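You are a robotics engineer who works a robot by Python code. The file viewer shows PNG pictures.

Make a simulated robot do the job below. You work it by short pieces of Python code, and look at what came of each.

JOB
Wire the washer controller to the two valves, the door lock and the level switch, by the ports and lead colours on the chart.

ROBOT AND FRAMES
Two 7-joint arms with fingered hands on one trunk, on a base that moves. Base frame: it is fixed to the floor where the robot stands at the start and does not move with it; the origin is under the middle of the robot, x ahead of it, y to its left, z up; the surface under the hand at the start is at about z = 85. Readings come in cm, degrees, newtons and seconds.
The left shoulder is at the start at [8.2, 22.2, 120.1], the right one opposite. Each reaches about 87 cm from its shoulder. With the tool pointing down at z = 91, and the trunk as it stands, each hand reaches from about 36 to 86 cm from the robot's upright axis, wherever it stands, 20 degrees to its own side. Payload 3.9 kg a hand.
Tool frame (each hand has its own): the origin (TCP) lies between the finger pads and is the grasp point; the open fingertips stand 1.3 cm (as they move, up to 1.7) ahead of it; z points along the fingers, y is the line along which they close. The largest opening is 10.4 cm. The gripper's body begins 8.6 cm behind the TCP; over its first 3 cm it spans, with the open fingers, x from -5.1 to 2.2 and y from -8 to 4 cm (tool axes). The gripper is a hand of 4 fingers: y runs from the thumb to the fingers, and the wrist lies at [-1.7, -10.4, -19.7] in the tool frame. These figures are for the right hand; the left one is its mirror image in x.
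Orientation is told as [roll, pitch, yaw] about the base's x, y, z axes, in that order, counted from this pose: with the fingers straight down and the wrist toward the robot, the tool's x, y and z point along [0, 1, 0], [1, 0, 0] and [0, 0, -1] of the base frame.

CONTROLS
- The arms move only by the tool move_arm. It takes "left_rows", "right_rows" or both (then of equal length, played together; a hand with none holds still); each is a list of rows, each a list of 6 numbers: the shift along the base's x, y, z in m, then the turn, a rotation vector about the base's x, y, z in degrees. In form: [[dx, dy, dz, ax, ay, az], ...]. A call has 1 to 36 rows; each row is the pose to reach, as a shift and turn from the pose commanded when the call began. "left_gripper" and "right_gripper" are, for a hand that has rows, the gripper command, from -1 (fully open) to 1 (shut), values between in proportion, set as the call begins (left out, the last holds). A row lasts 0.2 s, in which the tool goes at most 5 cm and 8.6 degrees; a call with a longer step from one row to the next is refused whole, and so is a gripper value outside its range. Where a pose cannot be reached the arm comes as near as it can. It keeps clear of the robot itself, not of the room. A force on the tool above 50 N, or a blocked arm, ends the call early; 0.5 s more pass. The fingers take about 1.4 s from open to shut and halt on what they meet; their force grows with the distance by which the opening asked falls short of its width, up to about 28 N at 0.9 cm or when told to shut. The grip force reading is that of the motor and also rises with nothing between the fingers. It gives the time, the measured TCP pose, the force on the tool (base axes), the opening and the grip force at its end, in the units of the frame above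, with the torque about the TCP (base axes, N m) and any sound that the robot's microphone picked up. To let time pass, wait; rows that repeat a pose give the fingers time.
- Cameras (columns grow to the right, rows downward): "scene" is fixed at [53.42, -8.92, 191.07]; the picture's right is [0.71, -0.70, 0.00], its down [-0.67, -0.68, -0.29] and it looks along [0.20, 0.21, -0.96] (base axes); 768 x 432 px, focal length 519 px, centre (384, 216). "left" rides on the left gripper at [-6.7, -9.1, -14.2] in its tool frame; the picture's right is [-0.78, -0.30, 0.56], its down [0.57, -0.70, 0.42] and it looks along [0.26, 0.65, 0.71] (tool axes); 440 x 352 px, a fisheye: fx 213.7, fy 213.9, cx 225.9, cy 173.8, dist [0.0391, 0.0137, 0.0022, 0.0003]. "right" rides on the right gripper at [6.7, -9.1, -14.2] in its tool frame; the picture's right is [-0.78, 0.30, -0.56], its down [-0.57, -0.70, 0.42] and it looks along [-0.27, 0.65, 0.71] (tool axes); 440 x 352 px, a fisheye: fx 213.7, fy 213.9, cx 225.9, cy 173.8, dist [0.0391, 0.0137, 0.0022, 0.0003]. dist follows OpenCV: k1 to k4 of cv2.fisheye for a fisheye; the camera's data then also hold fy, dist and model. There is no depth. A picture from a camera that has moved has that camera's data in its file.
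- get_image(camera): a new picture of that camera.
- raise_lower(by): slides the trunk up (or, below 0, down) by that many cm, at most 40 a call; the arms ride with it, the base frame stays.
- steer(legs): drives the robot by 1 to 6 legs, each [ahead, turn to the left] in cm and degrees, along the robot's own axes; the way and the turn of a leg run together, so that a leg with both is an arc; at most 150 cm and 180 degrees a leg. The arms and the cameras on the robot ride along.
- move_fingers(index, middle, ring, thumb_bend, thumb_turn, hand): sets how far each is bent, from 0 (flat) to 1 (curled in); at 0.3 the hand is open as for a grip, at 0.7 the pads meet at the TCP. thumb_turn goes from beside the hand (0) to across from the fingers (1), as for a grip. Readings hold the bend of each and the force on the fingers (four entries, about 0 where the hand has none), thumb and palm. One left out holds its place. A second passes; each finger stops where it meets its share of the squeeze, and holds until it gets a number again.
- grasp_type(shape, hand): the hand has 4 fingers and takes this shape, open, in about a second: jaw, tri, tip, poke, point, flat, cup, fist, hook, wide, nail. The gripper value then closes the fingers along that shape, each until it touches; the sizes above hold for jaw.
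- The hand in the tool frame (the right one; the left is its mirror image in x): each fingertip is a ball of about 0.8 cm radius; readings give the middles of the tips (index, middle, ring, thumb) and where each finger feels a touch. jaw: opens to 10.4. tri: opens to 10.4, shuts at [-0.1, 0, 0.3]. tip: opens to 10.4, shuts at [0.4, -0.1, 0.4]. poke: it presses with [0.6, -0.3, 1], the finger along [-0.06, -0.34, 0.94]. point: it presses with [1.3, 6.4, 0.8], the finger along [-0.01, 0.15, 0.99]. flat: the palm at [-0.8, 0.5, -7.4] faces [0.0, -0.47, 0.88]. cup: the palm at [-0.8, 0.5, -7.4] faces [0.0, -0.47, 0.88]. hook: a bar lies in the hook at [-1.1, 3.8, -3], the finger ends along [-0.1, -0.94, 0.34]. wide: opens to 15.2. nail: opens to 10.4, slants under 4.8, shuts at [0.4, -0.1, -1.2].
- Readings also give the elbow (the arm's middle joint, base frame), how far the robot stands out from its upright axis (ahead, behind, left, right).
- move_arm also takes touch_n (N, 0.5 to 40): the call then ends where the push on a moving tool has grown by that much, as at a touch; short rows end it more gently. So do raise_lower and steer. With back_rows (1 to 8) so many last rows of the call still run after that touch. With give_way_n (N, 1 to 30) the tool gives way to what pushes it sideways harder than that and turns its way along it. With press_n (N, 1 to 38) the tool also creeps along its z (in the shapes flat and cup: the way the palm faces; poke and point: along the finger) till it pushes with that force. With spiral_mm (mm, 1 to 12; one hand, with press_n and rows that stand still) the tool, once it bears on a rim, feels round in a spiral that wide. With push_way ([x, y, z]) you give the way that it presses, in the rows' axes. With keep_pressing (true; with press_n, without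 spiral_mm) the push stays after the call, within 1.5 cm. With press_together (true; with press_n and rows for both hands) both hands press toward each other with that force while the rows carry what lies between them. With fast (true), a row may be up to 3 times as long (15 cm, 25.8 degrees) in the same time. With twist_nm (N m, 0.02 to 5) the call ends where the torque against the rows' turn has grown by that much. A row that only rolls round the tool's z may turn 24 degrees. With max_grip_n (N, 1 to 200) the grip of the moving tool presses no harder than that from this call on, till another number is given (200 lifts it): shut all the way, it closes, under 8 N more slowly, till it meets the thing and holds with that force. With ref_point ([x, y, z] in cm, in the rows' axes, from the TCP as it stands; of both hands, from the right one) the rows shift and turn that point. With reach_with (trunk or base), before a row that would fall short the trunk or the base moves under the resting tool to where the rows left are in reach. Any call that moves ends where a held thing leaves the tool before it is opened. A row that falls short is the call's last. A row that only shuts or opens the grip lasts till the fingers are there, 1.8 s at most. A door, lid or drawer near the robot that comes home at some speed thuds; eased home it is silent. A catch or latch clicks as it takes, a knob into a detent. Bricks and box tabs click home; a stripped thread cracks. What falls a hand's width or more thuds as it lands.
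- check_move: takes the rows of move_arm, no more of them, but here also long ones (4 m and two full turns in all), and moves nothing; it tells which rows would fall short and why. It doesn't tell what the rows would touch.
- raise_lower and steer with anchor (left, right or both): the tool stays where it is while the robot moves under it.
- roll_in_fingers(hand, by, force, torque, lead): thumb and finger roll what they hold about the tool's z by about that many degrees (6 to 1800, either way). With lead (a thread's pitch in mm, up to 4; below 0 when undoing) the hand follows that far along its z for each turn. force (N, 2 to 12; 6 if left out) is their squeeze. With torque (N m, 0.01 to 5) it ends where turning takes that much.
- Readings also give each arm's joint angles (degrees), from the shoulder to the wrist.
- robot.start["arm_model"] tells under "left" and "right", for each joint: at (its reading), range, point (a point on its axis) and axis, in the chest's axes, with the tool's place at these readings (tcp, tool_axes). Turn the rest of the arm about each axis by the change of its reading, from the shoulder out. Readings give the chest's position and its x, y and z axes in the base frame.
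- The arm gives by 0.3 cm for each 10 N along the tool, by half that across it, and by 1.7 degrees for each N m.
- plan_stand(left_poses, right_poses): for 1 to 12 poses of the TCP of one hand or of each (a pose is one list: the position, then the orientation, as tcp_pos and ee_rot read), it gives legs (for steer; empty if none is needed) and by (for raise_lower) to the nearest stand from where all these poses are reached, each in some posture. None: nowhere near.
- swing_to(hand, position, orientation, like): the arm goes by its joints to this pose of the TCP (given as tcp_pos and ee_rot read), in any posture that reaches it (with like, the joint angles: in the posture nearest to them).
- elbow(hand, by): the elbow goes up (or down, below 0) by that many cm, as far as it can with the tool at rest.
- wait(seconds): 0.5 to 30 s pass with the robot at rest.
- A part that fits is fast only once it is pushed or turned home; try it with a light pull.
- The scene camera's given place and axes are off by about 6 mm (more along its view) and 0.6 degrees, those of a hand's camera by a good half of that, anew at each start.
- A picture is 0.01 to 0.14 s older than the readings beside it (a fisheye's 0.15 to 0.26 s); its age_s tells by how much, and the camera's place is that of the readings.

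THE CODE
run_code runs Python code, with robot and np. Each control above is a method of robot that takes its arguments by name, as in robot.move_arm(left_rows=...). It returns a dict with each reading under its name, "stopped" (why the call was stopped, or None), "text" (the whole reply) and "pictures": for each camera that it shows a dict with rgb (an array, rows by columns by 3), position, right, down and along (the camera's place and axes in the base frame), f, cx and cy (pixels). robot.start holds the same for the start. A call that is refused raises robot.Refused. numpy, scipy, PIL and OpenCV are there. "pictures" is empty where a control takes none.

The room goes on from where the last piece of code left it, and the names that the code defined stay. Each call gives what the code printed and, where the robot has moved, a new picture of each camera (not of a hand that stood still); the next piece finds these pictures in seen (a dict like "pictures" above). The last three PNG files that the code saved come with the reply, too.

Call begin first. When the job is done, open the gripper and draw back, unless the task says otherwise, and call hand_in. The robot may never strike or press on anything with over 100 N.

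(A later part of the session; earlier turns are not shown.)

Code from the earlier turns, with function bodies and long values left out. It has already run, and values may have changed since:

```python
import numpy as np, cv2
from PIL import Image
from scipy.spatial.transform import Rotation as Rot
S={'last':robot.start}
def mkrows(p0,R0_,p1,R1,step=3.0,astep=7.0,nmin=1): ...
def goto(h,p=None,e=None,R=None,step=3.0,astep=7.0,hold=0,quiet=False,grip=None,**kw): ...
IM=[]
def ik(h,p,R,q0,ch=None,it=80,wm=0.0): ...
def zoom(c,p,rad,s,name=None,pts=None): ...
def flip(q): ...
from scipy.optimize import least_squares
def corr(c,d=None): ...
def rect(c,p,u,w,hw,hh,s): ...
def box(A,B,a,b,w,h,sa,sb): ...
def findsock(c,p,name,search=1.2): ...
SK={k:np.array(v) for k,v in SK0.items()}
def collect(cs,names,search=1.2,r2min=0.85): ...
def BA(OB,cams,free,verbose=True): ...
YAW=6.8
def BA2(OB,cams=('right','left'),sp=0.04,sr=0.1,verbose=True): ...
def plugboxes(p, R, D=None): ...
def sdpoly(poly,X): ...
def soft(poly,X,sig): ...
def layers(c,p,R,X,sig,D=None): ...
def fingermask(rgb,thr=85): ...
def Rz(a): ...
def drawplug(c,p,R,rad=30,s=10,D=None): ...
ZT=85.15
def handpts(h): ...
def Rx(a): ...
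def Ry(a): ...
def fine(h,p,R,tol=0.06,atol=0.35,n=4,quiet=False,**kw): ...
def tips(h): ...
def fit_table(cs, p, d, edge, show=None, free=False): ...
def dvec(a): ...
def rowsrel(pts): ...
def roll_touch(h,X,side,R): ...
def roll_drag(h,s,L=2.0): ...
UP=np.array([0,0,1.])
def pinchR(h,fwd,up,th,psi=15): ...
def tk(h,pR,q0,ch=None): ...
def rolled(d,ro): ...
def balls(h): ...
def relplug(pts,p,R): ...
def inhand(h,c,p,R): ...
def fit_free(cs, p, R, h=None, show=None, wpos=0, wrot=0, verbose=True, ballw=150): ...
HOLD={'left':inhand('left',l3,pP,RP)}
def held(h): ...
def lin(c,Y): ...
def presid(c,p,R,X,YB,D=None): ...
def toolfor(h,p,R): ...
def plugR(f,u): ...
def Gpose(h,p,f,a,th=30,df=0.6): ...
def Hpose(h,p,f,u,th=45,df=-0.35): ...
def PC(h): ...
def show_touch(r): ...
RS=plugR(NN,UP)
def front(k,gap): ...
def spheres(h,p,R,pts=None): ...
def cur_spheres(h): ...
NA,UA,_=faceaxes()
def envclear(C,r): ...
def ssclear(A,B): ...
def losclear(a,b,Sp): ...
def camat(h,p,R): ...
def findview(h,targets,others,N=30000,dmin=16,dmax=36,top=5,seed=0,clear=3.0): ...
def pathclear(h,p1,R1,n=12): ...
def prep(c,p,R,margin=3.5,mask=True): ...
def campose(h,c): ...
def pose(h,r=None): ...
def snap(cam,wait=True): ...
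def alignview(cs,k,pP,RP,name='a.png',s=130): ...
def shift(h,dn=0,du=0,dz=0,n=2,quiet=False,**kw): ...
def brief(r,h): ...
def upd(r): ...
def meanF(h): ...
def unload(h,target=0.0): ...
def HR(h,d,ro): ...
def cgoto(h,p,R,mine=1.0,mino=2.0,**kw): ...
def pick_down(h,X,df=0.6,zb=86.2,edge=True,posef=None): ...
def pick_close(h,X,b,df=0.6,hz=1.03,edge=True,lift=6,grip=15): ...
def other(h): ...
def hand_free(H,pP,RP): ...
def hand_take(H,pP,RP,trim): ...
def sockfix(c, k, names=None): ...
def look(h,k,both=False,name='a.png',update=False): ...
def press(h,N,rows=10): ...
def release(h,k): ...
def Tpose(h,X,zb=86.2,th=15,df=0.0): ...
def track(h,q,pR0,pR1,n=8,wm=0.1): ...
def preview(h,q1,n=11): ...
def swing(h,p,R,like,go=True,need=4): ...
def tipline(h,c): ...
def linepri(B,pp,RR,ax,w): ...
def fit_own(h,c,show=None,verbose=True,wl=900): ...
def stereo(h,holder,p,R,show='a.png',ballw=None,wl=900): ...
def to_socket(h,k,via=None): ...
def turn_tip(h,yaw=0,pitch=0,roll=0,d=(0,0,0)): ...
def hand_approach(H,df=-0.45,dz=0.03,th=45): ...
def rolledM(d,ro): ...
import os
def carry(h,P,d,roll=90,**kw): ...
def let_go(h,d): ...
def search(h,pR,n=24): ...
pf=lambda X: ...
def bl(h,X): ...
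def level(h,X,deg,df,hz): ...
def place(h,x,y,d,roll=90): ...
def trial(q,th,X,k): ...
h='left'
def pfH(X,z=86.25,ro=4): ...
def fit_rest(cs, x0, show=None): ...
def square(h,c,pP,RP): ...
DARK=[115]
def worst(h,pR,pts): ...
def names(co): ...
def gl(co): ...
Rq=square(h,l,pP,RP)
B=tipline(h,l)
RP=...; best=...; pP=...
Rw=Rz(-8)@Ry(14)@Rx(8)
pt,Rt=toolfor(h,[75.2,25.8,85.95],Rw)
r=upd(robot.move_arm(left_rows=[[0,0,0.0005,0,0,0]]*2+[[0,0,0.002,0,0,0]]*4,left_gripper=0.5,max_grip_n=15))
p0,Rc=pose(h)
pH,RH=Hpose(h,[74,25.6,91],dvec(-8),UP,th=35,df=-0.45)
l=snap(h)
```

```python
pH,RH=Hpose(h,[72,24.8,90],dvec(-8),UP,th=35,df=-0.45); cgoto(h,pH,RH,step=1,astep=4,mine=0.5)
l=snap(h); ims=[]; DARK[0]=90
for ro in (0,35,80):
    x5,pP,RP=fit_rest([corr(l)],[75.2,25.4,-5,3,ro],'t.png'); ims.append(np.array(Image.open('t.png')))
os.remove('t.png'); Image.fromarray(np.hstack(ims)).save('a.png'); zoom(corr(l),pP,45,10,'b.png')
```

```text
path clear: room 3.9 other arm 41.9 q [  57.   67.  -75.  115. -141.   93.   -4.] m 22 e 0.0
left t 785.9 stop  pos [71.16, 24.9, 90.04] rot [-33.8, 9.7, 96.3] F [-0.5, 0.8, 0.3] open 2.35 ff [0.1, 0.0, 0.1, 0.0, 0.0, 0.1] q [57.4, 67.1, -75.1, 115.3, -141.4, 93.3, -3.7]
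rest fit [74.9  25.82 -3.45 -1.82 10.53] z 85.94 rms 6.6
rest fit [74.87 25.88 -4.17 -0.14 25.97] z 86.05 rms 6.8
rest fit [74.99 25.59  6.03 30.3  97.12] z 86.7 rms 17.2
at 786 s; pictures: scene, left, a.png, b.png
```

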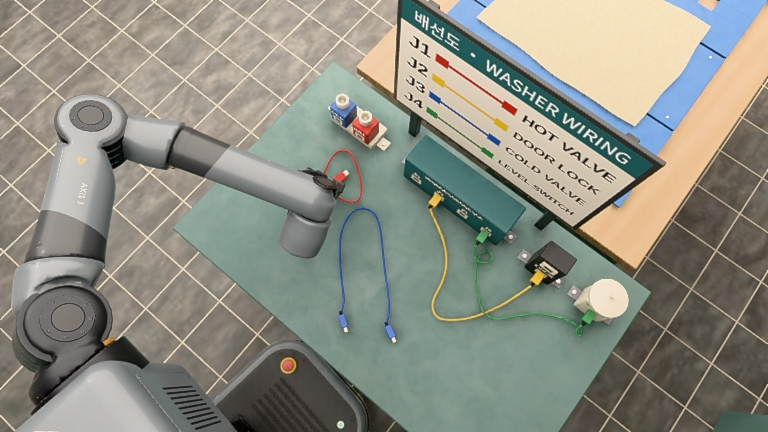

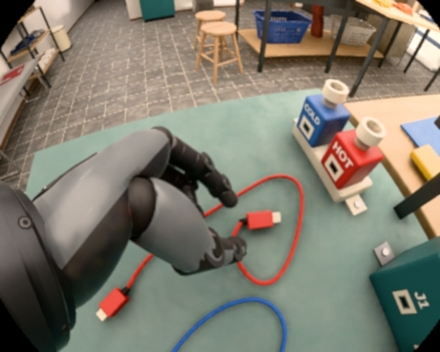

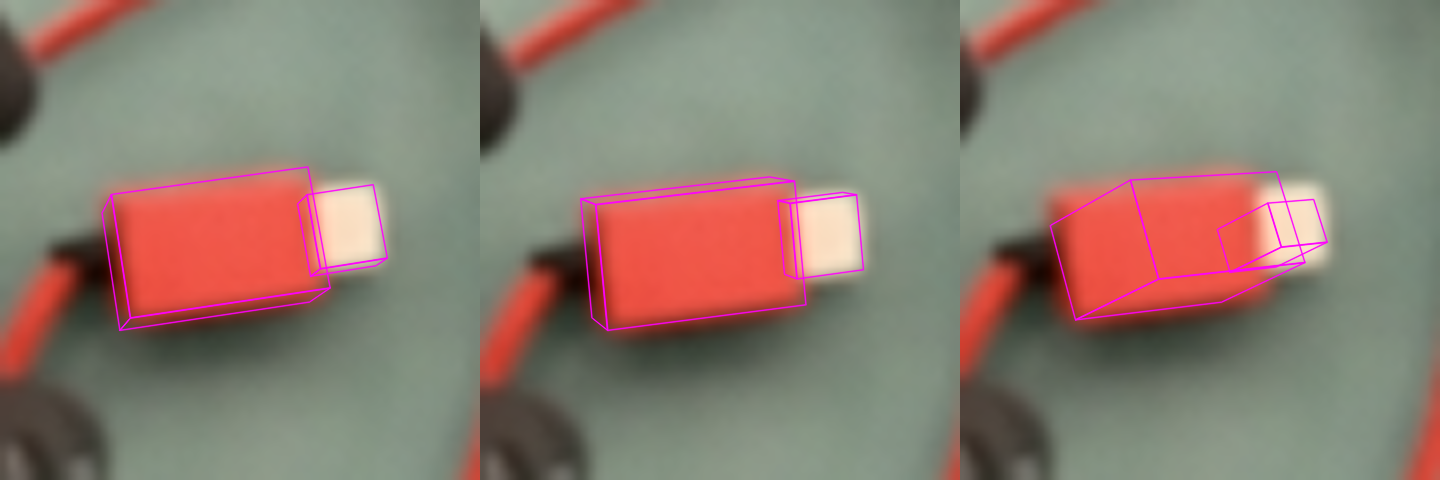

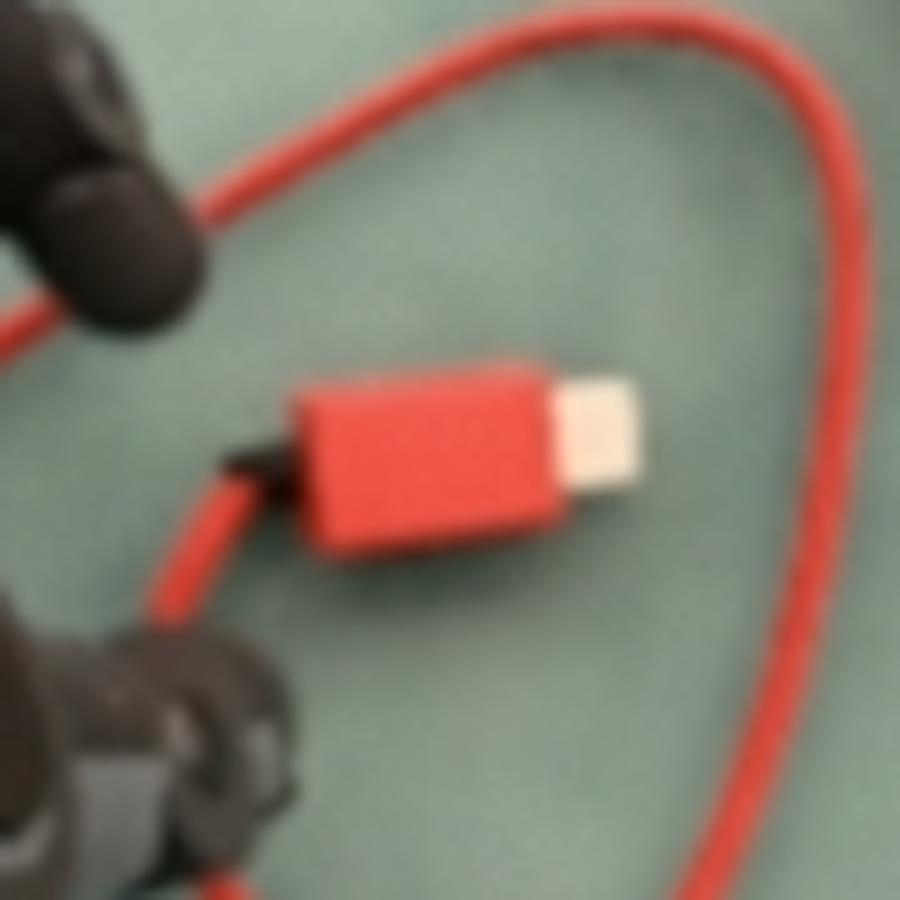

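```python
TH=40; X=np.array([74.88,25.85,-3.8])
pH,RH=pfH(X,86.08,ro=8)
goto(h,pH+[0,0,2.2],R=RH,step=1,quiet=True); snap(h)
goto(h,pH+[0,0,0.9],R=RH,step=0.5,quiet=True); snap(h)
r=goto(h,pH,R=RH,step=0.12,touch_n=2.5)
l=snap(h); x5,pP,RP=fit_rest([corr(l)],[74.88,25.85,-3.8,0,15],'a.png'); print(relplug(balls(h),pP,RP).tolist(),np.round(balls(h)[:,2]-ZT,2),S['last']['left_finger forces'])
```

```text
left t 791.8 stop stopped in row 8 (left hand): the force on the tool changed by as much as was asked; the c pos [73.89, 25.75, 86.35] rot [-40.7, 3.4, 99.2] F [-0.9, -0.1, 0.7] open 2.38 ff [0.1, 0.0, 0.1, 0.0, 0.5, 0.1] q [60.7, 56.9, -84.7, 104.1, -149.6, 95.6, 4.3]
rest fit [74.91 25.67 -3.14 -0.   15.28] z 85.95 rms 7.5
[[-0.49, 2.32, -0.22], [-0.32, -1.89, 0.76]] [1.2  1.04] [0.0, 0.0, 0.0, 0.1, 0.0, 0.0]
at 792 s; pictures: scene, left, a.png
```

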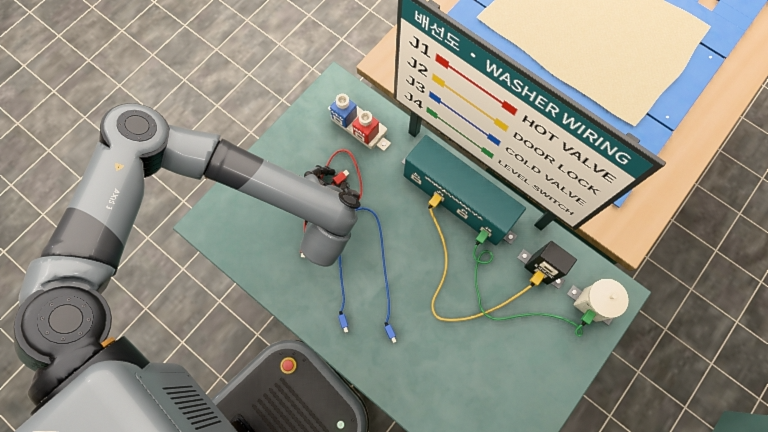

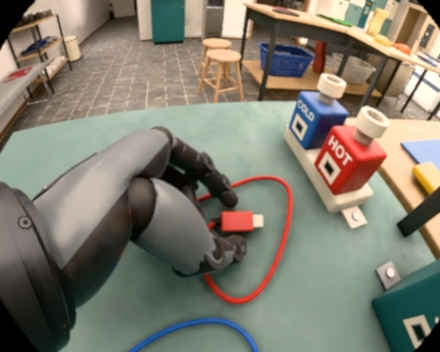

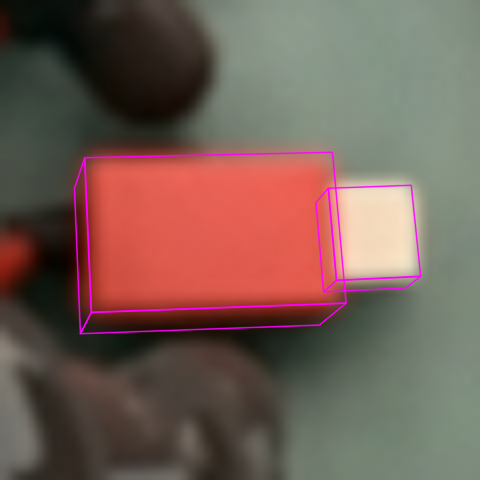

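```python
X=np.array([x5[0],x5[1],x5[2]])
b=level(h,X,-4.5,-0.42,0.93); print(S['last']['left_touch'])
l=snap(h); x5,pP,RP=fit_rest([corr(l)],x5,'b.png'); print(relplug(balls(h),pP,RP).tolist())
r=upd(robot.move_arm(left_rows=[[0]*6]*8,left_gripper=1,max_grip_n=15)); brief(r,h); print(r['left_fingertips'],r['left_touch'])
DARK[0]=115
l=snap(h); Rq=square(h,l,pP,RP); HOLD[h]=inhand(h,l,pP,Rq); pP,RP=fit_own(h,l,'a.png',wl=2000); HOLD[h]=inhand(h,l,pP,RP); print(np.round(pP,2),np.round(Rot.from_matrix(RP).as_euler('ZYX',degrees=True),1),np.round(balls(h)[:,2]-ZT,2))
```

```text
left t 793.5 stop  pos [73.87, 25.53, 86.13] rot [-39.3, 7.5, 99.3] F [-0.6, 0.0, 0.2] open 2.3 ff [0.0, 0.0, 0.0, 0.0, 0.0, 0.0] q [59.9, 59.2, -83.2, 105.1, -147.3, 91.8, 4.4]
balls [[-0.53, 2.03, 0.91], [-0.37, -2.1, 0.92]] [0.0, 0.1, 0.1, 0.0, 0.0, 0.0]
Traceback (most recent call last):
  File "code159", line 3, in <module>
    b=level(h,X,-4.5,-0.42,0.93); print(S['last']['left_touch'])
                                        ~~~~~~~~~^^^^^^^^^^^^^^
KeyError: 'left_touch'
at 794 s; pictures: scene, left
```

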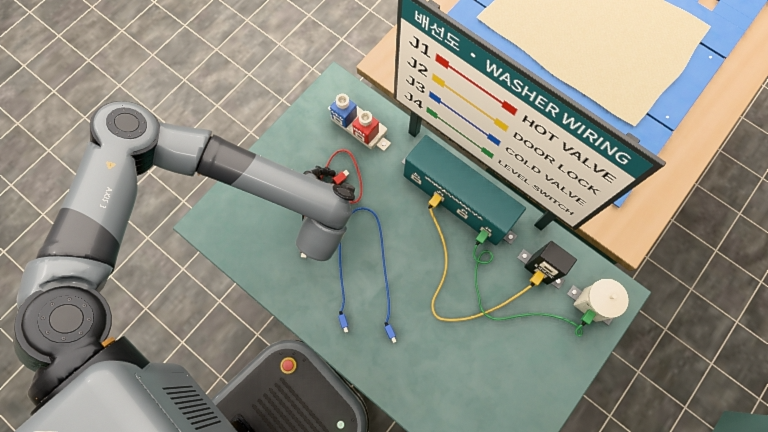

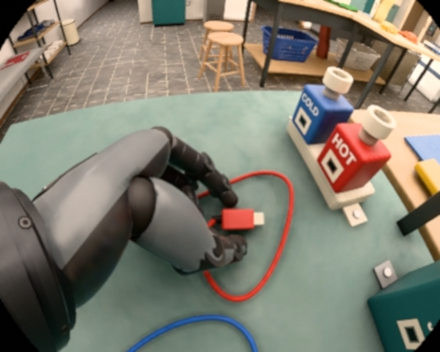

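```python
b=level(h,X,0,-0.42,0.80); print(S['last'].get('left_touch'))
l=snap(h); DARK[0]=90; x5,pP,RP=fit_rest([corr(l)],x5,'b.png'); print(relplug(balls(h),pP,RP).tolist())
r=upd(robot.move_arm(left_rows=[[0]*6]*8,left_gripper=1,max_grip_n=15)); brief(r,h); print(r['left_fingertips'],r.get('left_touch'))
DARK[0]=115
l=snap(h); Rq=square(h,l,pP,RP); HOLD[h]=inhand(h,l,pP,Rq); pP,RP=fit_own(h,l,'a.png',wl=2000); HOLD[h]=inhand(h,l,pP,RP); print(np.round(pP,2),np.round(Rot.from_matrix(RP).as_euler('ZYX',degrees=True),1),np.round(balls(h)[:,2]-ZT,2))
```

```text
left t 795.3 stop  pos [73.88, 25.58, 86.1] rot [-39.5, 7.4, 99.3] F [-0.4, 0.0, 1.7] open 2.59 ff [1.7, 0.1, 0.1, 0.0, 0.0, 0.1] q [59.8, 59.1, -83.2, 105.0, -147.4, 91.8, 4.4]
balls [[-0.53, 2.09, 0.97], [-0.42, -2.31, 0.93]] [0.1, 0.0, 0.1, 0.1, 0.1, 0.0]
None
rest fit [74.79 25.62 -4.82 -0.   10.06] z 85.89 rms 9.0
[[-0.57, 1.64, -0.05], [-0.52, -1.35, 0.44]]
left t 798.2 stop  pos [73.9, 25.54, 86.14] rot [-39.4, 7.4, 99.4] F [1.3, -0.2, 3.4] open 1.61 ff [11.9, 0.1, 0.1, 0.0, 14.9, 0.0] q [59.8, 59.1, -83.2, 105.0, -147.4, 91.7, 4.4]
[[-0.81, 1.27, 0.37], [1.11, -0.21, -5.77], [2.96, -0.49, -6.4], [-0.01, -1.37, 0.18]] [[-0.55, 0.69, 0.35], None, None, [0.01, -0.97, 0.33]]
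own fit: moved [ 0.09 -0.15 -0.05] turned [ 0.7  1.5 -0.7] tip moved [ 0.09 -0.17 -0.11] tips [[-0.56, 1.54, 0.26], [-0.53, -1.22, 0.3]]
[74.86 25.47 85.84] [-6.7  1.5  1.1] [1.02 1.01]
at 799 s; pictures: scene, left, b.png, a.png
```

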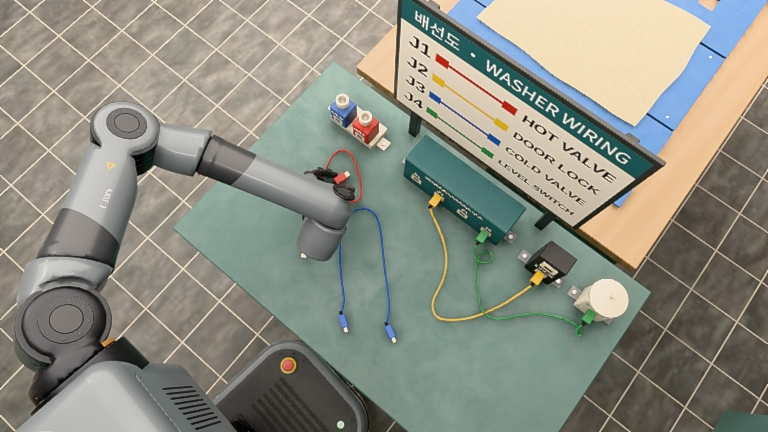

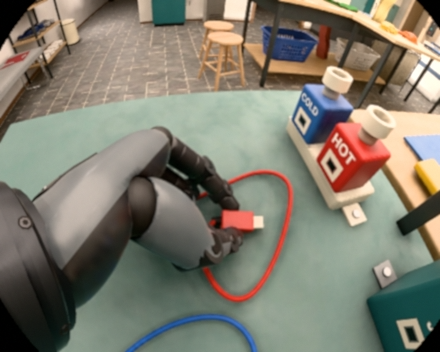

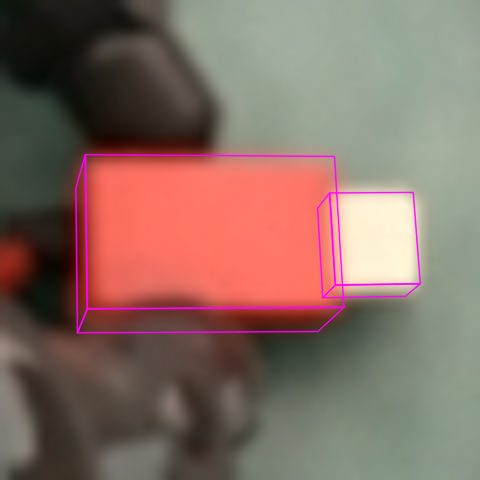

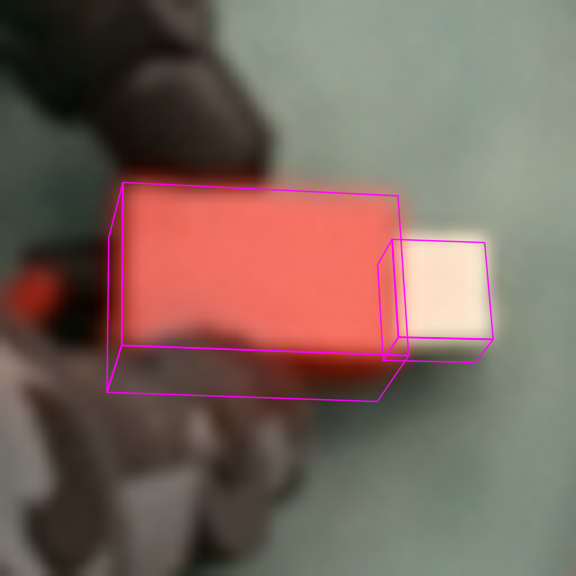

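```python
p0,Rc=pose(h); r=goto(h,p0+[0,0,3.2],step=0.8)
l=snap(h); pP,RP=fit_own(h,l,wl=2000); HOLD[h]=inhand(h,l,pP,RP)
pt,Rt=toolfor(h,front('hot',4),RS); cgoto(h,pt,Rt,step=1,astep=3)
l=snap(h); pP,RP=fit_own(h,l,'a.png',wl=2000); HOLD[h]=inhand(h,l,pP,RP); print(S['last']['left_fingertips'],S['last']['left_finger forces'])
pt,Rt=toolfor(h,front('hot',0.5),RS); q,e,m,pts=ik(h,pt,Rt,S['last']['left_joint angles']); print(e,m,np.round(q))
VW=findview('right',[SK['hot'],SK['hot']-NA*2.0],[spheres(h,pt,Rt,pts),cur_spheres(h)])
```

```text
left t 800.1 stop  pos [73.94, 25.62, 89.2] rot [-39.2, 7.5, 99.4] F [0.8, 0.2, 0.0] open 1.53 ff [12.1, 0.0, 0.0, 0.0, 12.1, 0.0] q [62.1, 62.0, -81.6, 108.5, -144.6, 93.8, 2.8]
own fit: moved [-0.04 -0.02 -0.02] turned [ 1.9 -0.1 -2. ] tip moved [-0.04 -0.09 -0.01] tips [[-0.57, 1.55, 0.23], [-0.49, -1.18, 0.24]]
path clear: room 3.0 other arm 41.2 q [  61.   58.  -77.   97. -139.   97.    9.] m 18 e 0.0
left t 802.2 stop  pos [76.48, 27.81, 89.21] rot [-40.3, 10.9, 114.7] F [-0.4, -0.8, -0.4] open 1.52 ff [13.3, 0.1, 0.0, 0.0, 13.2, 0.0] q [61.2, 57.7, -77.2, 97.1, -139.5, 97.1, 8.8]
own fit: moved [0.09 0.08 0.04] turned [-4.5 -0.8  5.1] tip moved [0.08 0.27 0.06] tips [[-0.53, 1.5, 0.32], [-0.56, -1.21, 0.36]]
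[[-0.81, 1.27, 0.37], [1.11, -0.21, -5.77], [2.96, -0.49, -6.4], [-0.17, -1.36, 0.14]] [13.2, 0.1, 0.0, 0.0, 13.1, 0.0]
1.6722875996645997e-06 20.001692355901355 [  64.   55.  -79.   90. -142.   95.    1.]
0 45.9 cam [ 77.   1. 108.] tcp [ 86.  17. 108.] [-39. -37. 113.] q [  98.   24. -107.   50. -143.  -44. -138.] m 21 cl 4.1
1 48.6 cam [ 78.   3. 109.] tcp [ 88.  18. 111.] [-50. -31. 113.] q [ 100.   27. -103.   56. -143.  -32. -148.] m 21 cl 3.2
at 803 s; pictures: scene, left, a.png
```

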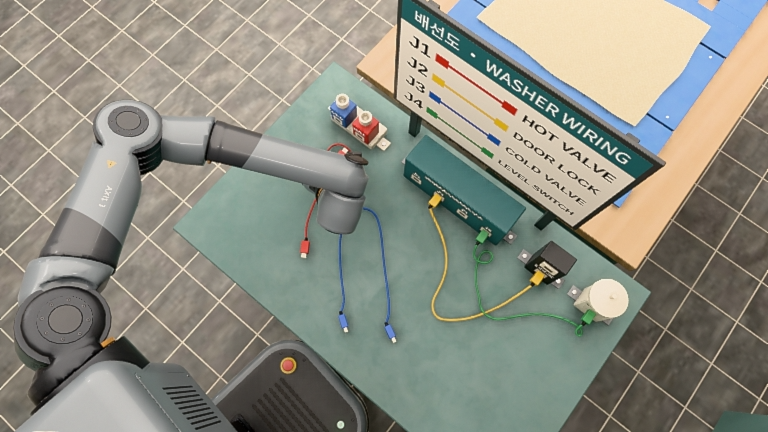

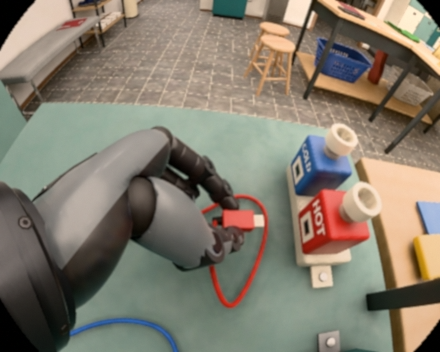

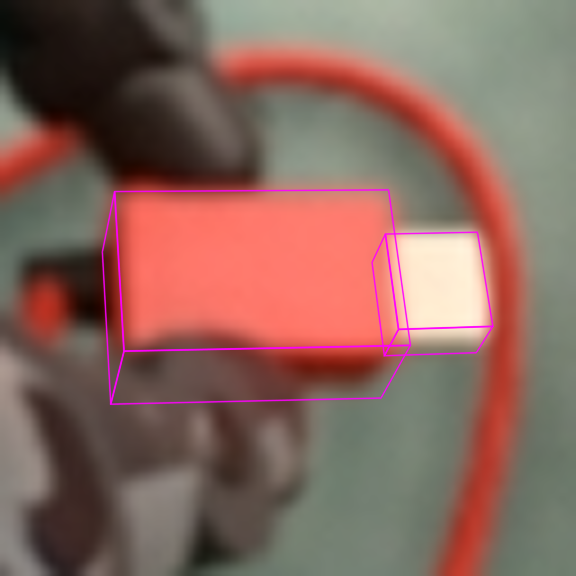

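```python
def fit_multi(h,cs,show=None,wr=(6,6,1),wray=500):
    ph,Rh=HOLD[h]; x=np.zeros(6); ccs=[corr(c) for c in cs]
    def un(x,c): return c['tp']+c['tR']@(ph+Rh@x[:3]),c['tR']@Rh@Rot.from_rotvec(x[3:],degrees=True).as_matrix()
    p_,R_=un(x,cs[0]); rd=R_.T@(p_-ccs[0]['position']); rd/=np.linalg.norm(rd)
    for it in range(3):
        data=[(c,cc,*prep(cc,*un(x,c),margin=4.5 if it==0 else 3.5)) for c,cc in zip(cs,ccs)]
        o=least_squares(lambda x:np.concatenate([presid(cc,*un(x,c),X_,Y_) for c,cc,X_,Y_ in data]+[x[:3]@rd*np.ones(20*len(cs))*wray,np.tile(x[3:]*wr,4*len(cs))]),x,x_scale=[.1,.1,.1,2,2,2],loss='soft_l1',f_scale=15,max_nfev=20); x=o.x
    print('multi moved',np.round(x[:3],2),'turned',np.round(x[3:],1),'rms',round(np.sqrt((o.fun**2).mean()),1))
    if show: Image.fromarray(np.hstack([drawplug(cc,*un(x,c),32,9) for c,cc in zip(cs,ccs)])).save(show)
    return ph+Rh@x[:3],Rh@Rot.from_rotvec(x[3:],degrees=True).as_matrix()
LS=[c_ for c_ in IM if c_['cam']=='left'][-3:]
HOLD[h]=inhand(h,LS[0],np.array([74.86,25.47,85.84]),Rz(-6.7)@Ry(0.7)@Rx(2.0))
HOLD[h]=fit_multi(h,LS,'b.png')
pP,RP=held(h); print(np.round(Rot.from_matrix(RP).as_euler('ZYX',degrees=True),1),[round((pP+RP[:,0]*2.18-SK['hot'])@v,2) for v in (NA,UA,UP)])
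off,used_=sockfix(LS[-1],'hot'); print(off,used_)
```

```text
multi moved [0.01 0.06 0.02] turned [6.9 0.6 1. ] rms 10.6
[ 9.8 -0.5  5.8] [np.float64(-3.97), np.float64(-0.19), np.float64(0.02)]
[ 0.16375429  0.0283823  -0.01903211] ['cold', 'hot']
at 803 s; pictures: b.png
```

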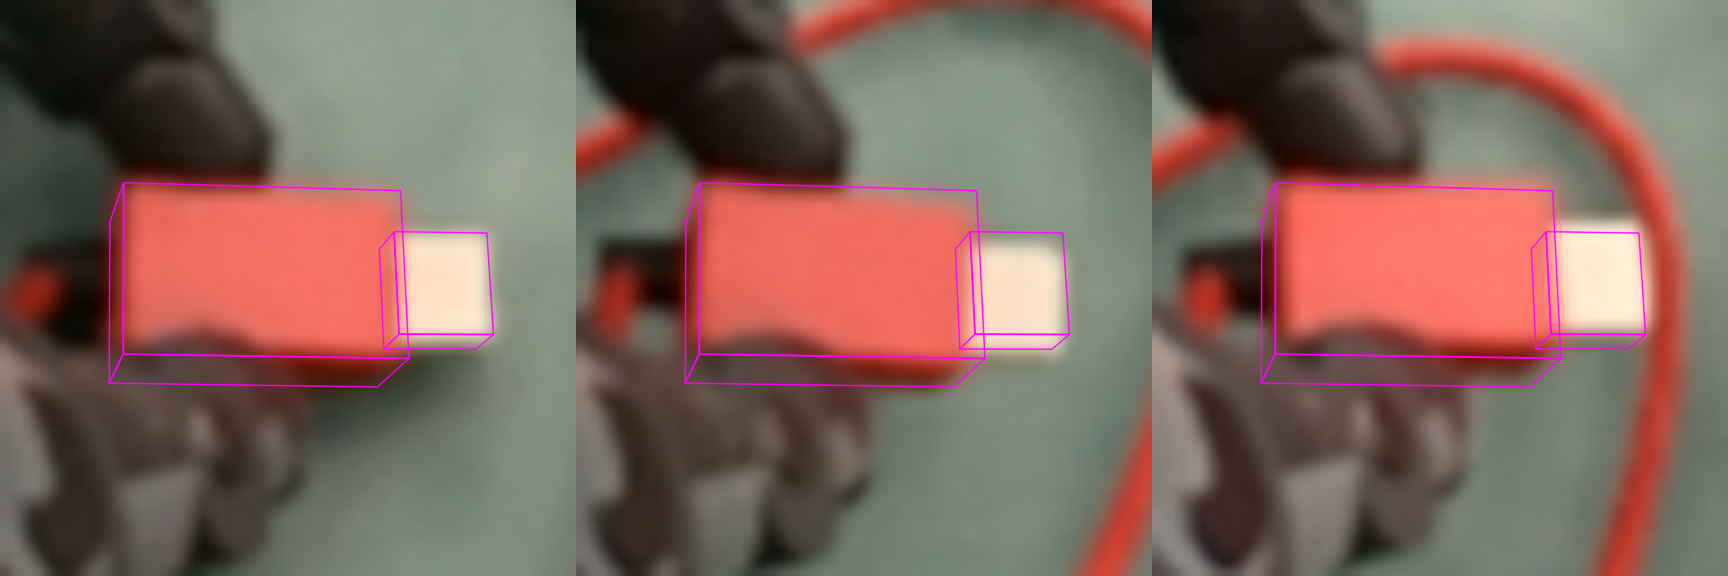

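```python
def look2(h,k,name='a.png',update=True,wr=(6,6,1)):
    c=snap(h); H_=fit_multi(h,[c],None,wr)
    if update: HOLD[h]=H_
    pP,RP=c['tp']+c['tR']@H_[0],c['tR']@H_[1]; tip=pP+RP[:,0]*2.18
    off,us=sockfix(c,k); rel=np.array([(tip-SK[k])@v for v in (NA,UA,UP)]); ypr=Rot.from_matrix(RP).as_euler('ZYX',degrees=True)-[YAW,0,0]
    print('tip n,u,z: by pose',np.round(rel,2),'by picture',np.round(rel-off,2),us,'ypr',np.round(ypr,1),'tips',relplug(tipline(h,c),pP,RP).tolist(),S['last'][h+'_finger forces'])
    alignview([c],k,pP,RP,name); A_=np.array(Image.open(name)); B_=drawplug(corr(c),pP,RP,32,9)[:A_.shape[0]]
    Image.fromarray(np.hstack([A_,B_])).save(name); return rel-off,ypr,rel
rel,ypr,_=look2(h,'hot','b.png')
pt,Rt=toolfor(h,front('hot',1.5),RS@Rx(2)); cgoto(h,pt,Rt,step=0.6,astep=2,mine=0.5)
rel,ypr,_=look2(h,'hot')
```

```text
multi moved [0.04 0.03 0.01] turned [-1.6  0.3  1.9] rms 7.9
tip n,u,z: by pose [-3.93 -0.35 -0.01] by picture [-4.09 -0.39  0.01] ['cold', 'hot'] ypr [ 5.  -0.4  4.2] tips [[-0.53, 1.5, 0.07], [-0.56, -1.17, 0.53]] [13.3, 0.0, 0.0, 0.0, 13.1, 0.0]
path clear: room 2.7 other arm 41.2 q [  61.   59.  -77.   95. -140.   90.    3.] m 24 e 0.0
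left t 804.6 stop  pos [79.11, 28.22, 89.21] rot [-39.1, 12.6, 110.3] F [0.6, -0.2, 0.1] open 1.51 ff [11.6, 0.0, 0.0, 0.0, 11.6, 0.1] q [61.5, 59.0, -76.7, 94.6, -139.2, 90.5, 2.8]
multi moved [-0.15 -0.09 -0.06] turned [ 0.8  0.7 -7.2] rms 8.9
tip n,u,z: by pose [-1.65  0.34 -0.1 ] by picture [-1.79  0.27 -0.11] ['hot'] ypr [-7.   1.4  2.8] tips [[-0.58, 1.54, 0.11], [-0.5, -1.22, 0.21]] [11.5, 0.0, 0.0, 0.0, 11.6, 0.0]
at 805 s; pictures: scene, left, b.png, a.png
```

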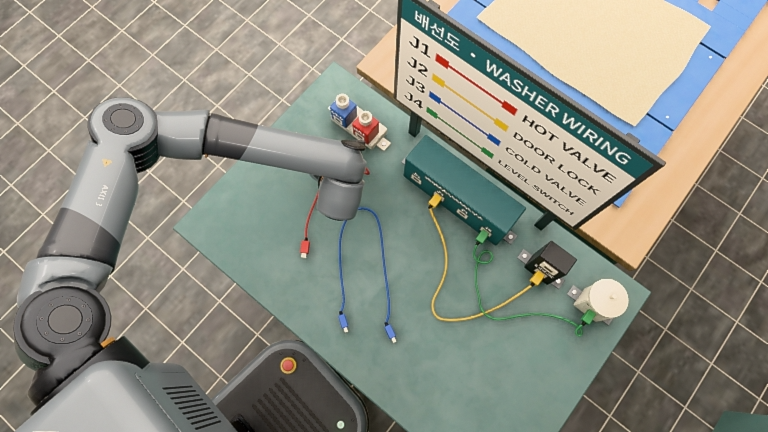

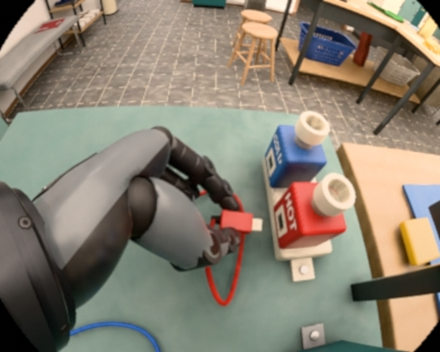

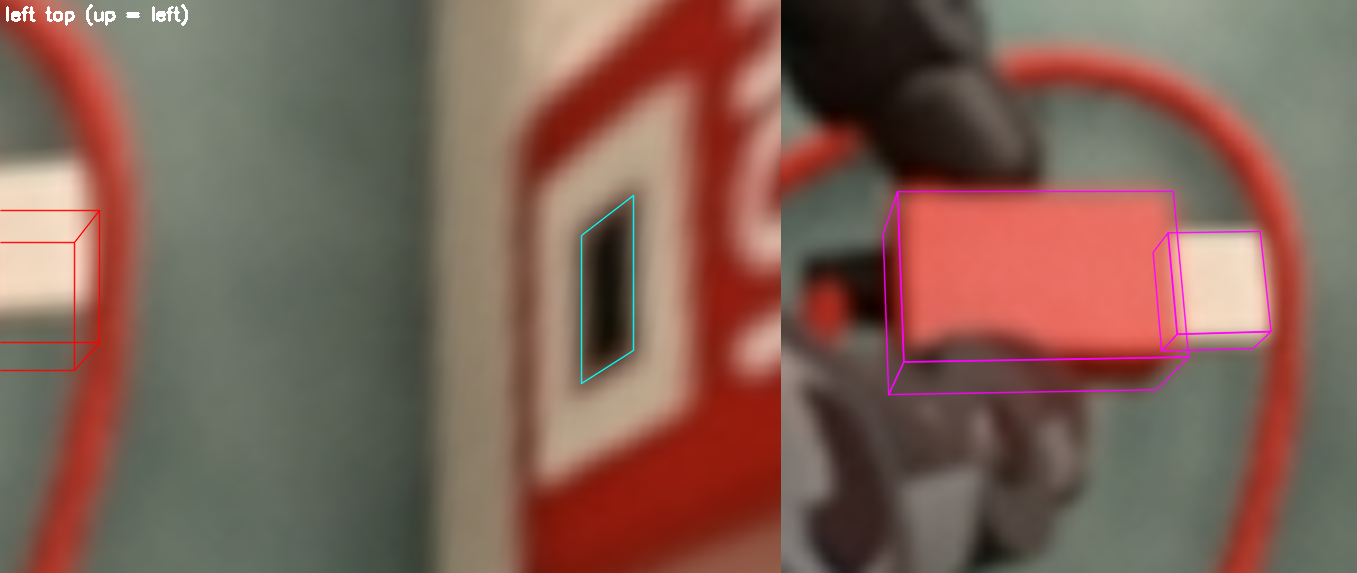

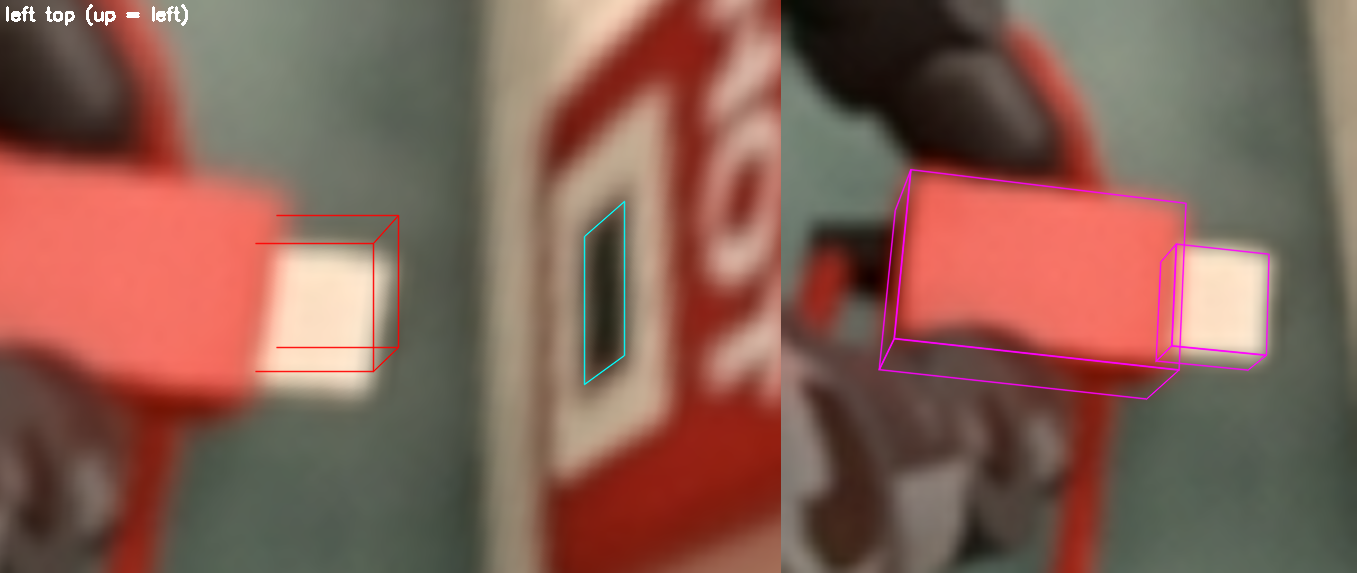

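```python
for i in range(10):
    r=upd(robot.wait(seconds=0.5)); t=np.array(r['left_fingertips']); print(r['clock'],t[0],t[3],r['left_finger forces'][0],r['left_opening'],r['left_bend'],r['left_grip_force'])
```

```text
805.6 [-0.81  1.27  0.37] [ 0.27 -1.27  0.28] 11.6 1.51 [0.67, 1.0, 1.0, 0.65, 1.0] 14.7
806.1 [-0.81  1.27  0.37] [ 0.27 -1.27  0.28] 11.5 1.51 [0.67, 1.0, 1.0, 0.65, 1.0] 15.1
806.6 [-0.81  1.27  0.37] [ 0.27 -1.27  0.28] 11.7 1.51 [0.67, 1.0, 1.0, 0.65, 1.0] 15.6
807.2 [-0.81  1.27  0.37] [ 0.27 -1.27  0.28] 11.7 1.51 [0.67, 1.0, 1.0, 0.65, 1.0] 15.0
807.7 [-0.81  1.27  0.37] [ 0.27 -1.27  0.28] 11.6 1.51 [0.67, 1.0, 1.0, 0.65, 1.0] 14.9
808.2 [-0.81  1.27  0.37] [ 0.27 -1.27  0.28] 11.6 1.51 [0.67, 1.0, 1.0, 0.65, 1.0] 15.1
808.7 [-0.81  1.27  0.37] [ 0.27 -1.27  0.28] 11.6 1.51 [0.67, 1.0, 1.0, 0.65, 1.0] 14.9
809.2 [-0.81  1.27  0.37] [ 0.27 -1.27  0.28] 11.6 1.51 [0.67, 1.0, 1.0, 0.65, 1.0] 14.7
809.7 [-0.81  1.27  0.37] [ 0.27 -1.27  0.28] 11.7 1.51 [0.67, 1.0, 1.0, 0.65, 1.0] 14.7
810.2 [-0.81  1.27  0.37] [ 0.27 -1.27  0.28] 11.6 1.51 [0.67, 1.0, 1.0, 0.65, 1.0] 15.0
at 810 s; pictures: scene
```

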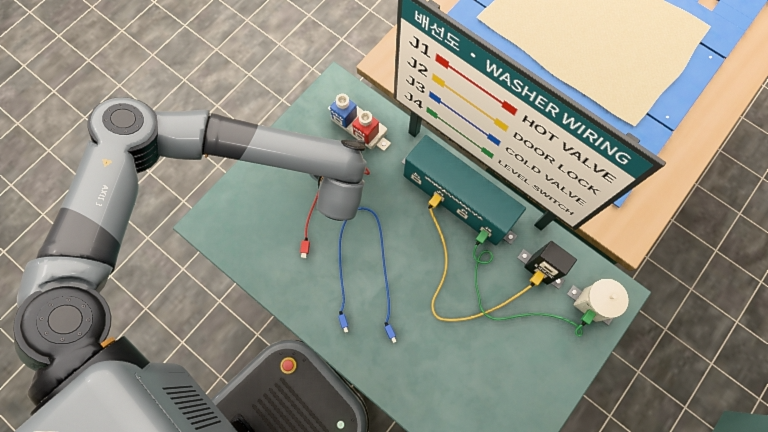

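```python
def slow_tip(h,yaw=0,pitch=0,roll=0,d=(0,0,0),n=8,**kw):
    pP,RP=held(h); tip=pP+RP[:,0]*2.18; p0,Rc=pose(h)
    rv=UP*yaw-UA*pitch+NA*roll; dd=NA*d[0]+UA*d[1]+UP*d[2]
    ts=[0.5-0.5*np.cos(np.pi*(i+1)/n) for i in range(n)]
    r=upd(robot.move_arm(**{h+'_rows':[list(np.r_[dd/100*t,rv*t]) for t in ts]},ref_point=list(map(float,tip-p0)),**kw)); brief(r,h); print('   thumb',r[h+'_fingertips'][3]); return r
slow_tip(h,yaw=5.5,pitch=-0.5,roll=-1.5,d=(1.1,-0.3,0.06),n=10)
rel,ypr,_=look2(h,'hot')
```

```text
left t 812.3 stop  pos [80.06, 28.28, 89.32] rot [-39.5, 14.4, 115.4] F [0.0, -0.5, -0.2] open 1.51 ff [11.7, 0.0, 0.0, 0.0, 11.5, 0.0] q [61.6, 56.5, -75.2, 90.3, -137.9, 91.7, 5.3]
   thumb [0.27, -1.27, 0.28]
multi moved [ 0.01 -0.   -0.01] turned [ 0.5 -0.6 -0.5] rms 6.7
tip n,u,z: by pose [-0.59  0.2  -0.12] by picture [-0.69  0.05 -0.1 ] ['hot'] ypr [-2.3 -0.1  1.8] tips [[-0.59, 1.54, 0.11], [-0.5, -1.22, 0.23]] [11.6, 0.0, 0.0, 0.0, 11.6, 0.0]
at 813 s; pictures: scene, left, a.png
```

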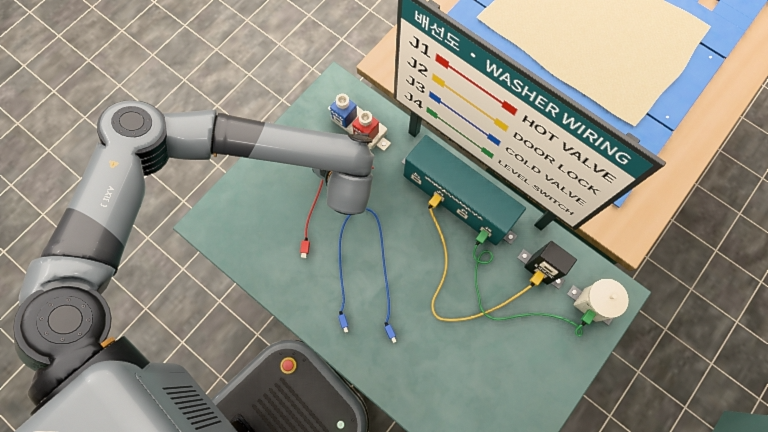

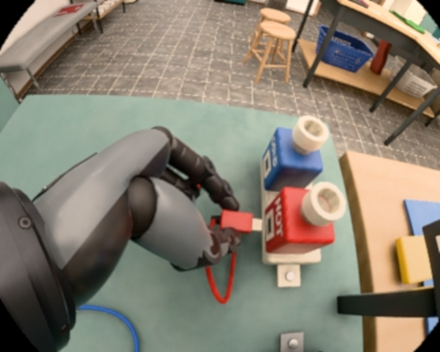

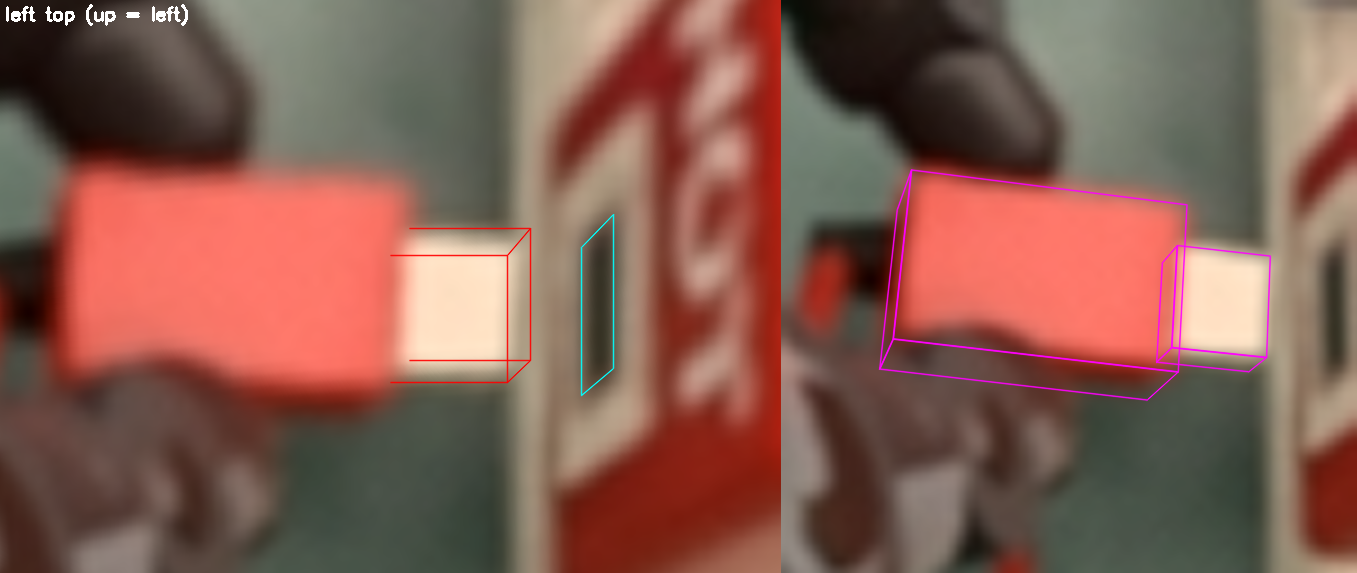

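```python
slow_tip(h,yaw=1.5,d=(0.2,-0.04,0.18),n=6)
rel,ypr,_=look2(h,'hot','b.png')
r=shift(h,1.2,n=20,touch_n=3); print(r['left_fingertips'][3])
rel,ypr,_=look2(h,'hot',update=False)
```

```text
left t 814.1 stop  pos [80.35, 28.17, 89.43] rot [-39.4, 14.4, 117.0] F [0.1, 0.1, 0.7] open 1.51 ff [11.6, 0.1, 0.1, 0.0, 11.6, 0.0] q [61.8, 55.7, -74.9, 89.1, -137.5, 92.7, 5.9]
   thumb [0.27, -1.27, 0.28]
multi moved [0.01 0.01 0.  ] turned [ 1.6 -1.  -0.1] rms 6.7
tip n,u,z: by pose [-0.49 -0.01  0.16] by picture [-0.55 -0.04  0.16] ['hot'] ypr [-0.8 -1.1  3.4] tips [[-0.6, 1.53, 0.07], [-0.5, -1.22, 0.27]] [11.6, 0.0, 0.0, 0.0, 11.6, 0.0]
left t 818.7 stop stopped in row 18 (left hand): the force on the tool changed by as much as was asked; the  pos [81.04, 28.4, 89.52] rot [-39.4, 14.4, 116.9] F [-1.0, 0.0, -0.7] open 1.51 ff [11.7, 0.0, 0.0, 0.0, 12.2, 0.1] q [62.1, 55.1, -74.8, 87.3, -137.4, 92.0, 4.8]
[0.36, -1.2, 0.05]
multi moved [-0.11 -0.05 -0.03] turned [-4.1  6.  -1.4] rms 8.8
tip n,u,z: by pose [ 0.18 -0.02 -0.15] by picture [ 0.18 -0.02 -0.15] [] ypr [-2.1  4.9 -0.7] tips [[-0.55, 1.56, 0.16], [-0.63, -1.19, 0.25]] [11.8, 0.0, 0.0, 0.0, 12.1, 0.0]
at 819 s; pictures: scene, left, b.png, a.png
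```

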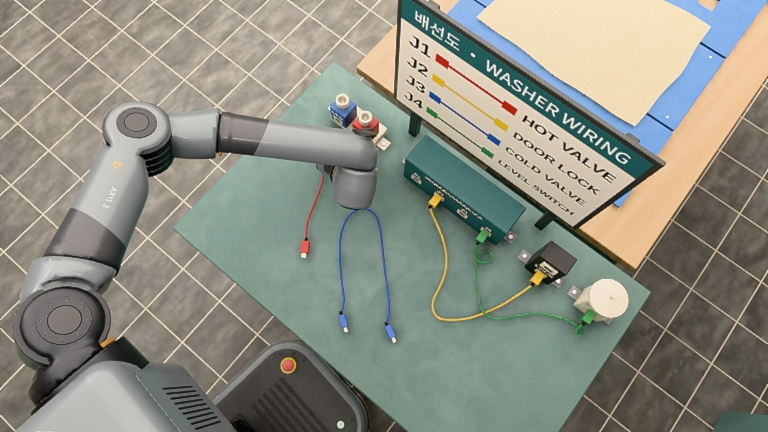

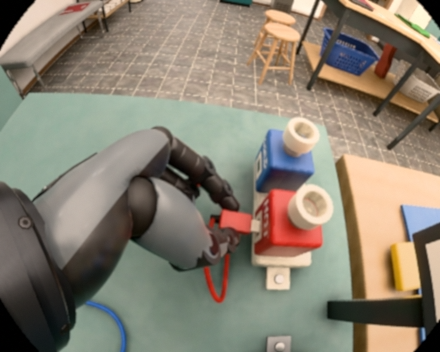

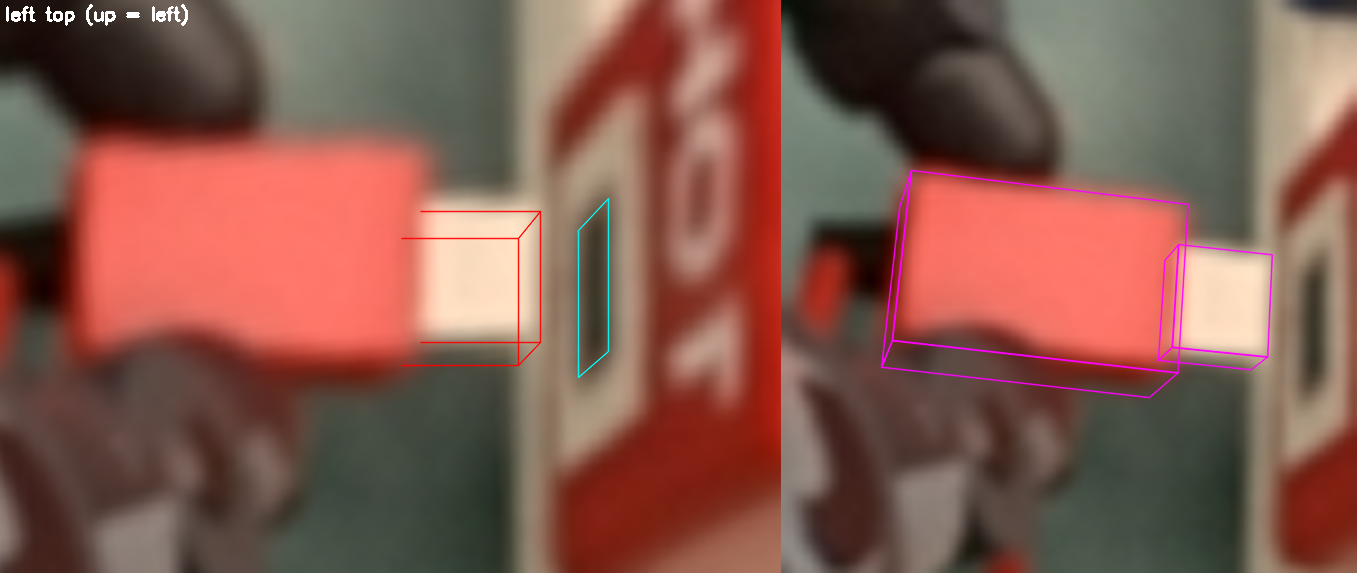

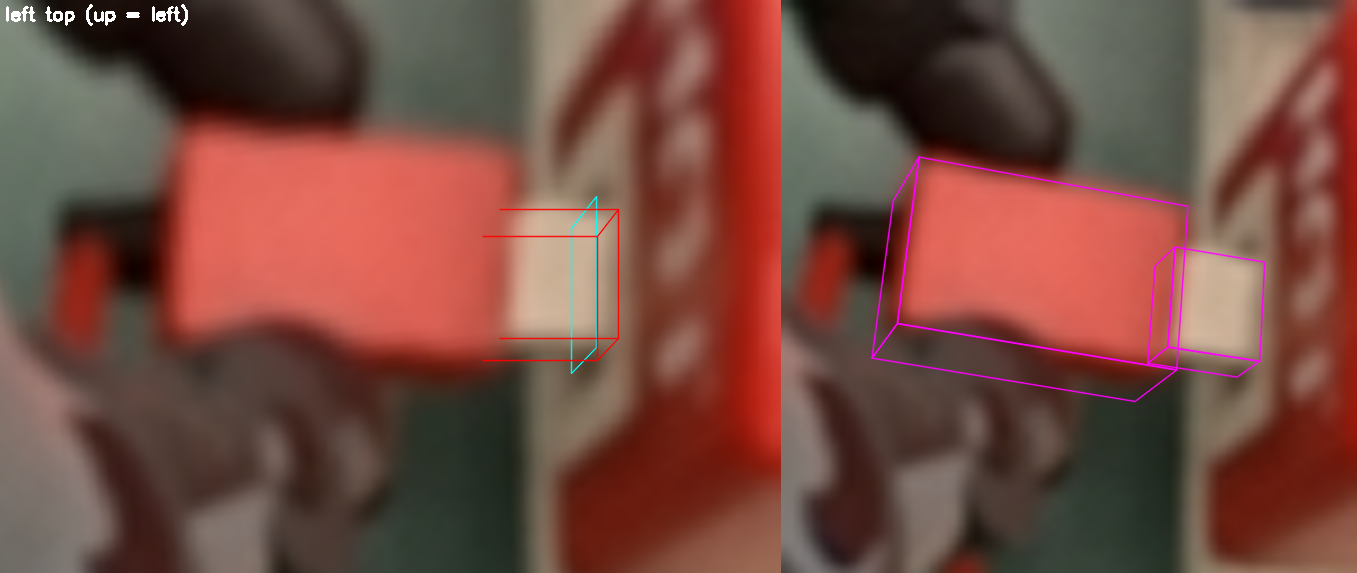

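```python
press(h,7,rows=8); print(S['last']['left_fingertips'],round(pose(h)[0]@NA,2))
rel,ypr,_=look2(h,'hot',update=False)
```

```text
left t 820.9 stop  pos [81.02, 28.42, 89.42] rot [-39.3, 14.3, 117.1] F [-6.6, -1.0, 0.4] open 1.51 ff [12.2, 0.1, 0.1, 0.0, 12.3, 0.0] q [62.2, 54.7, -74.7, 86.6, -137.3, 92.0, 4.5]
[[-0.81, 1.27, 0.37], [1.11, -0.21, -5.77], [2.96, -0.49, -6.4], [0.36, -1.2, 0.05]] 83.82
multi moved [-0.2  -0.04 -0.04] turned [-5.3  7.6 -0.6] rms 9.3
tip n,u,z: by pose [ 0.19 -0.04 -0.13] by picture [ 0.19 -0.04 -0.13] [] ypr [-1.1  6.6 -1.9] tips [[-0.44, 1.55, 0.2], [-0.57, -1.2, 0.23]] [12.0, 0.0, 0.0, 0.0, 12.2, 0.0]
at 821 s; pictures: scene, a.png
```

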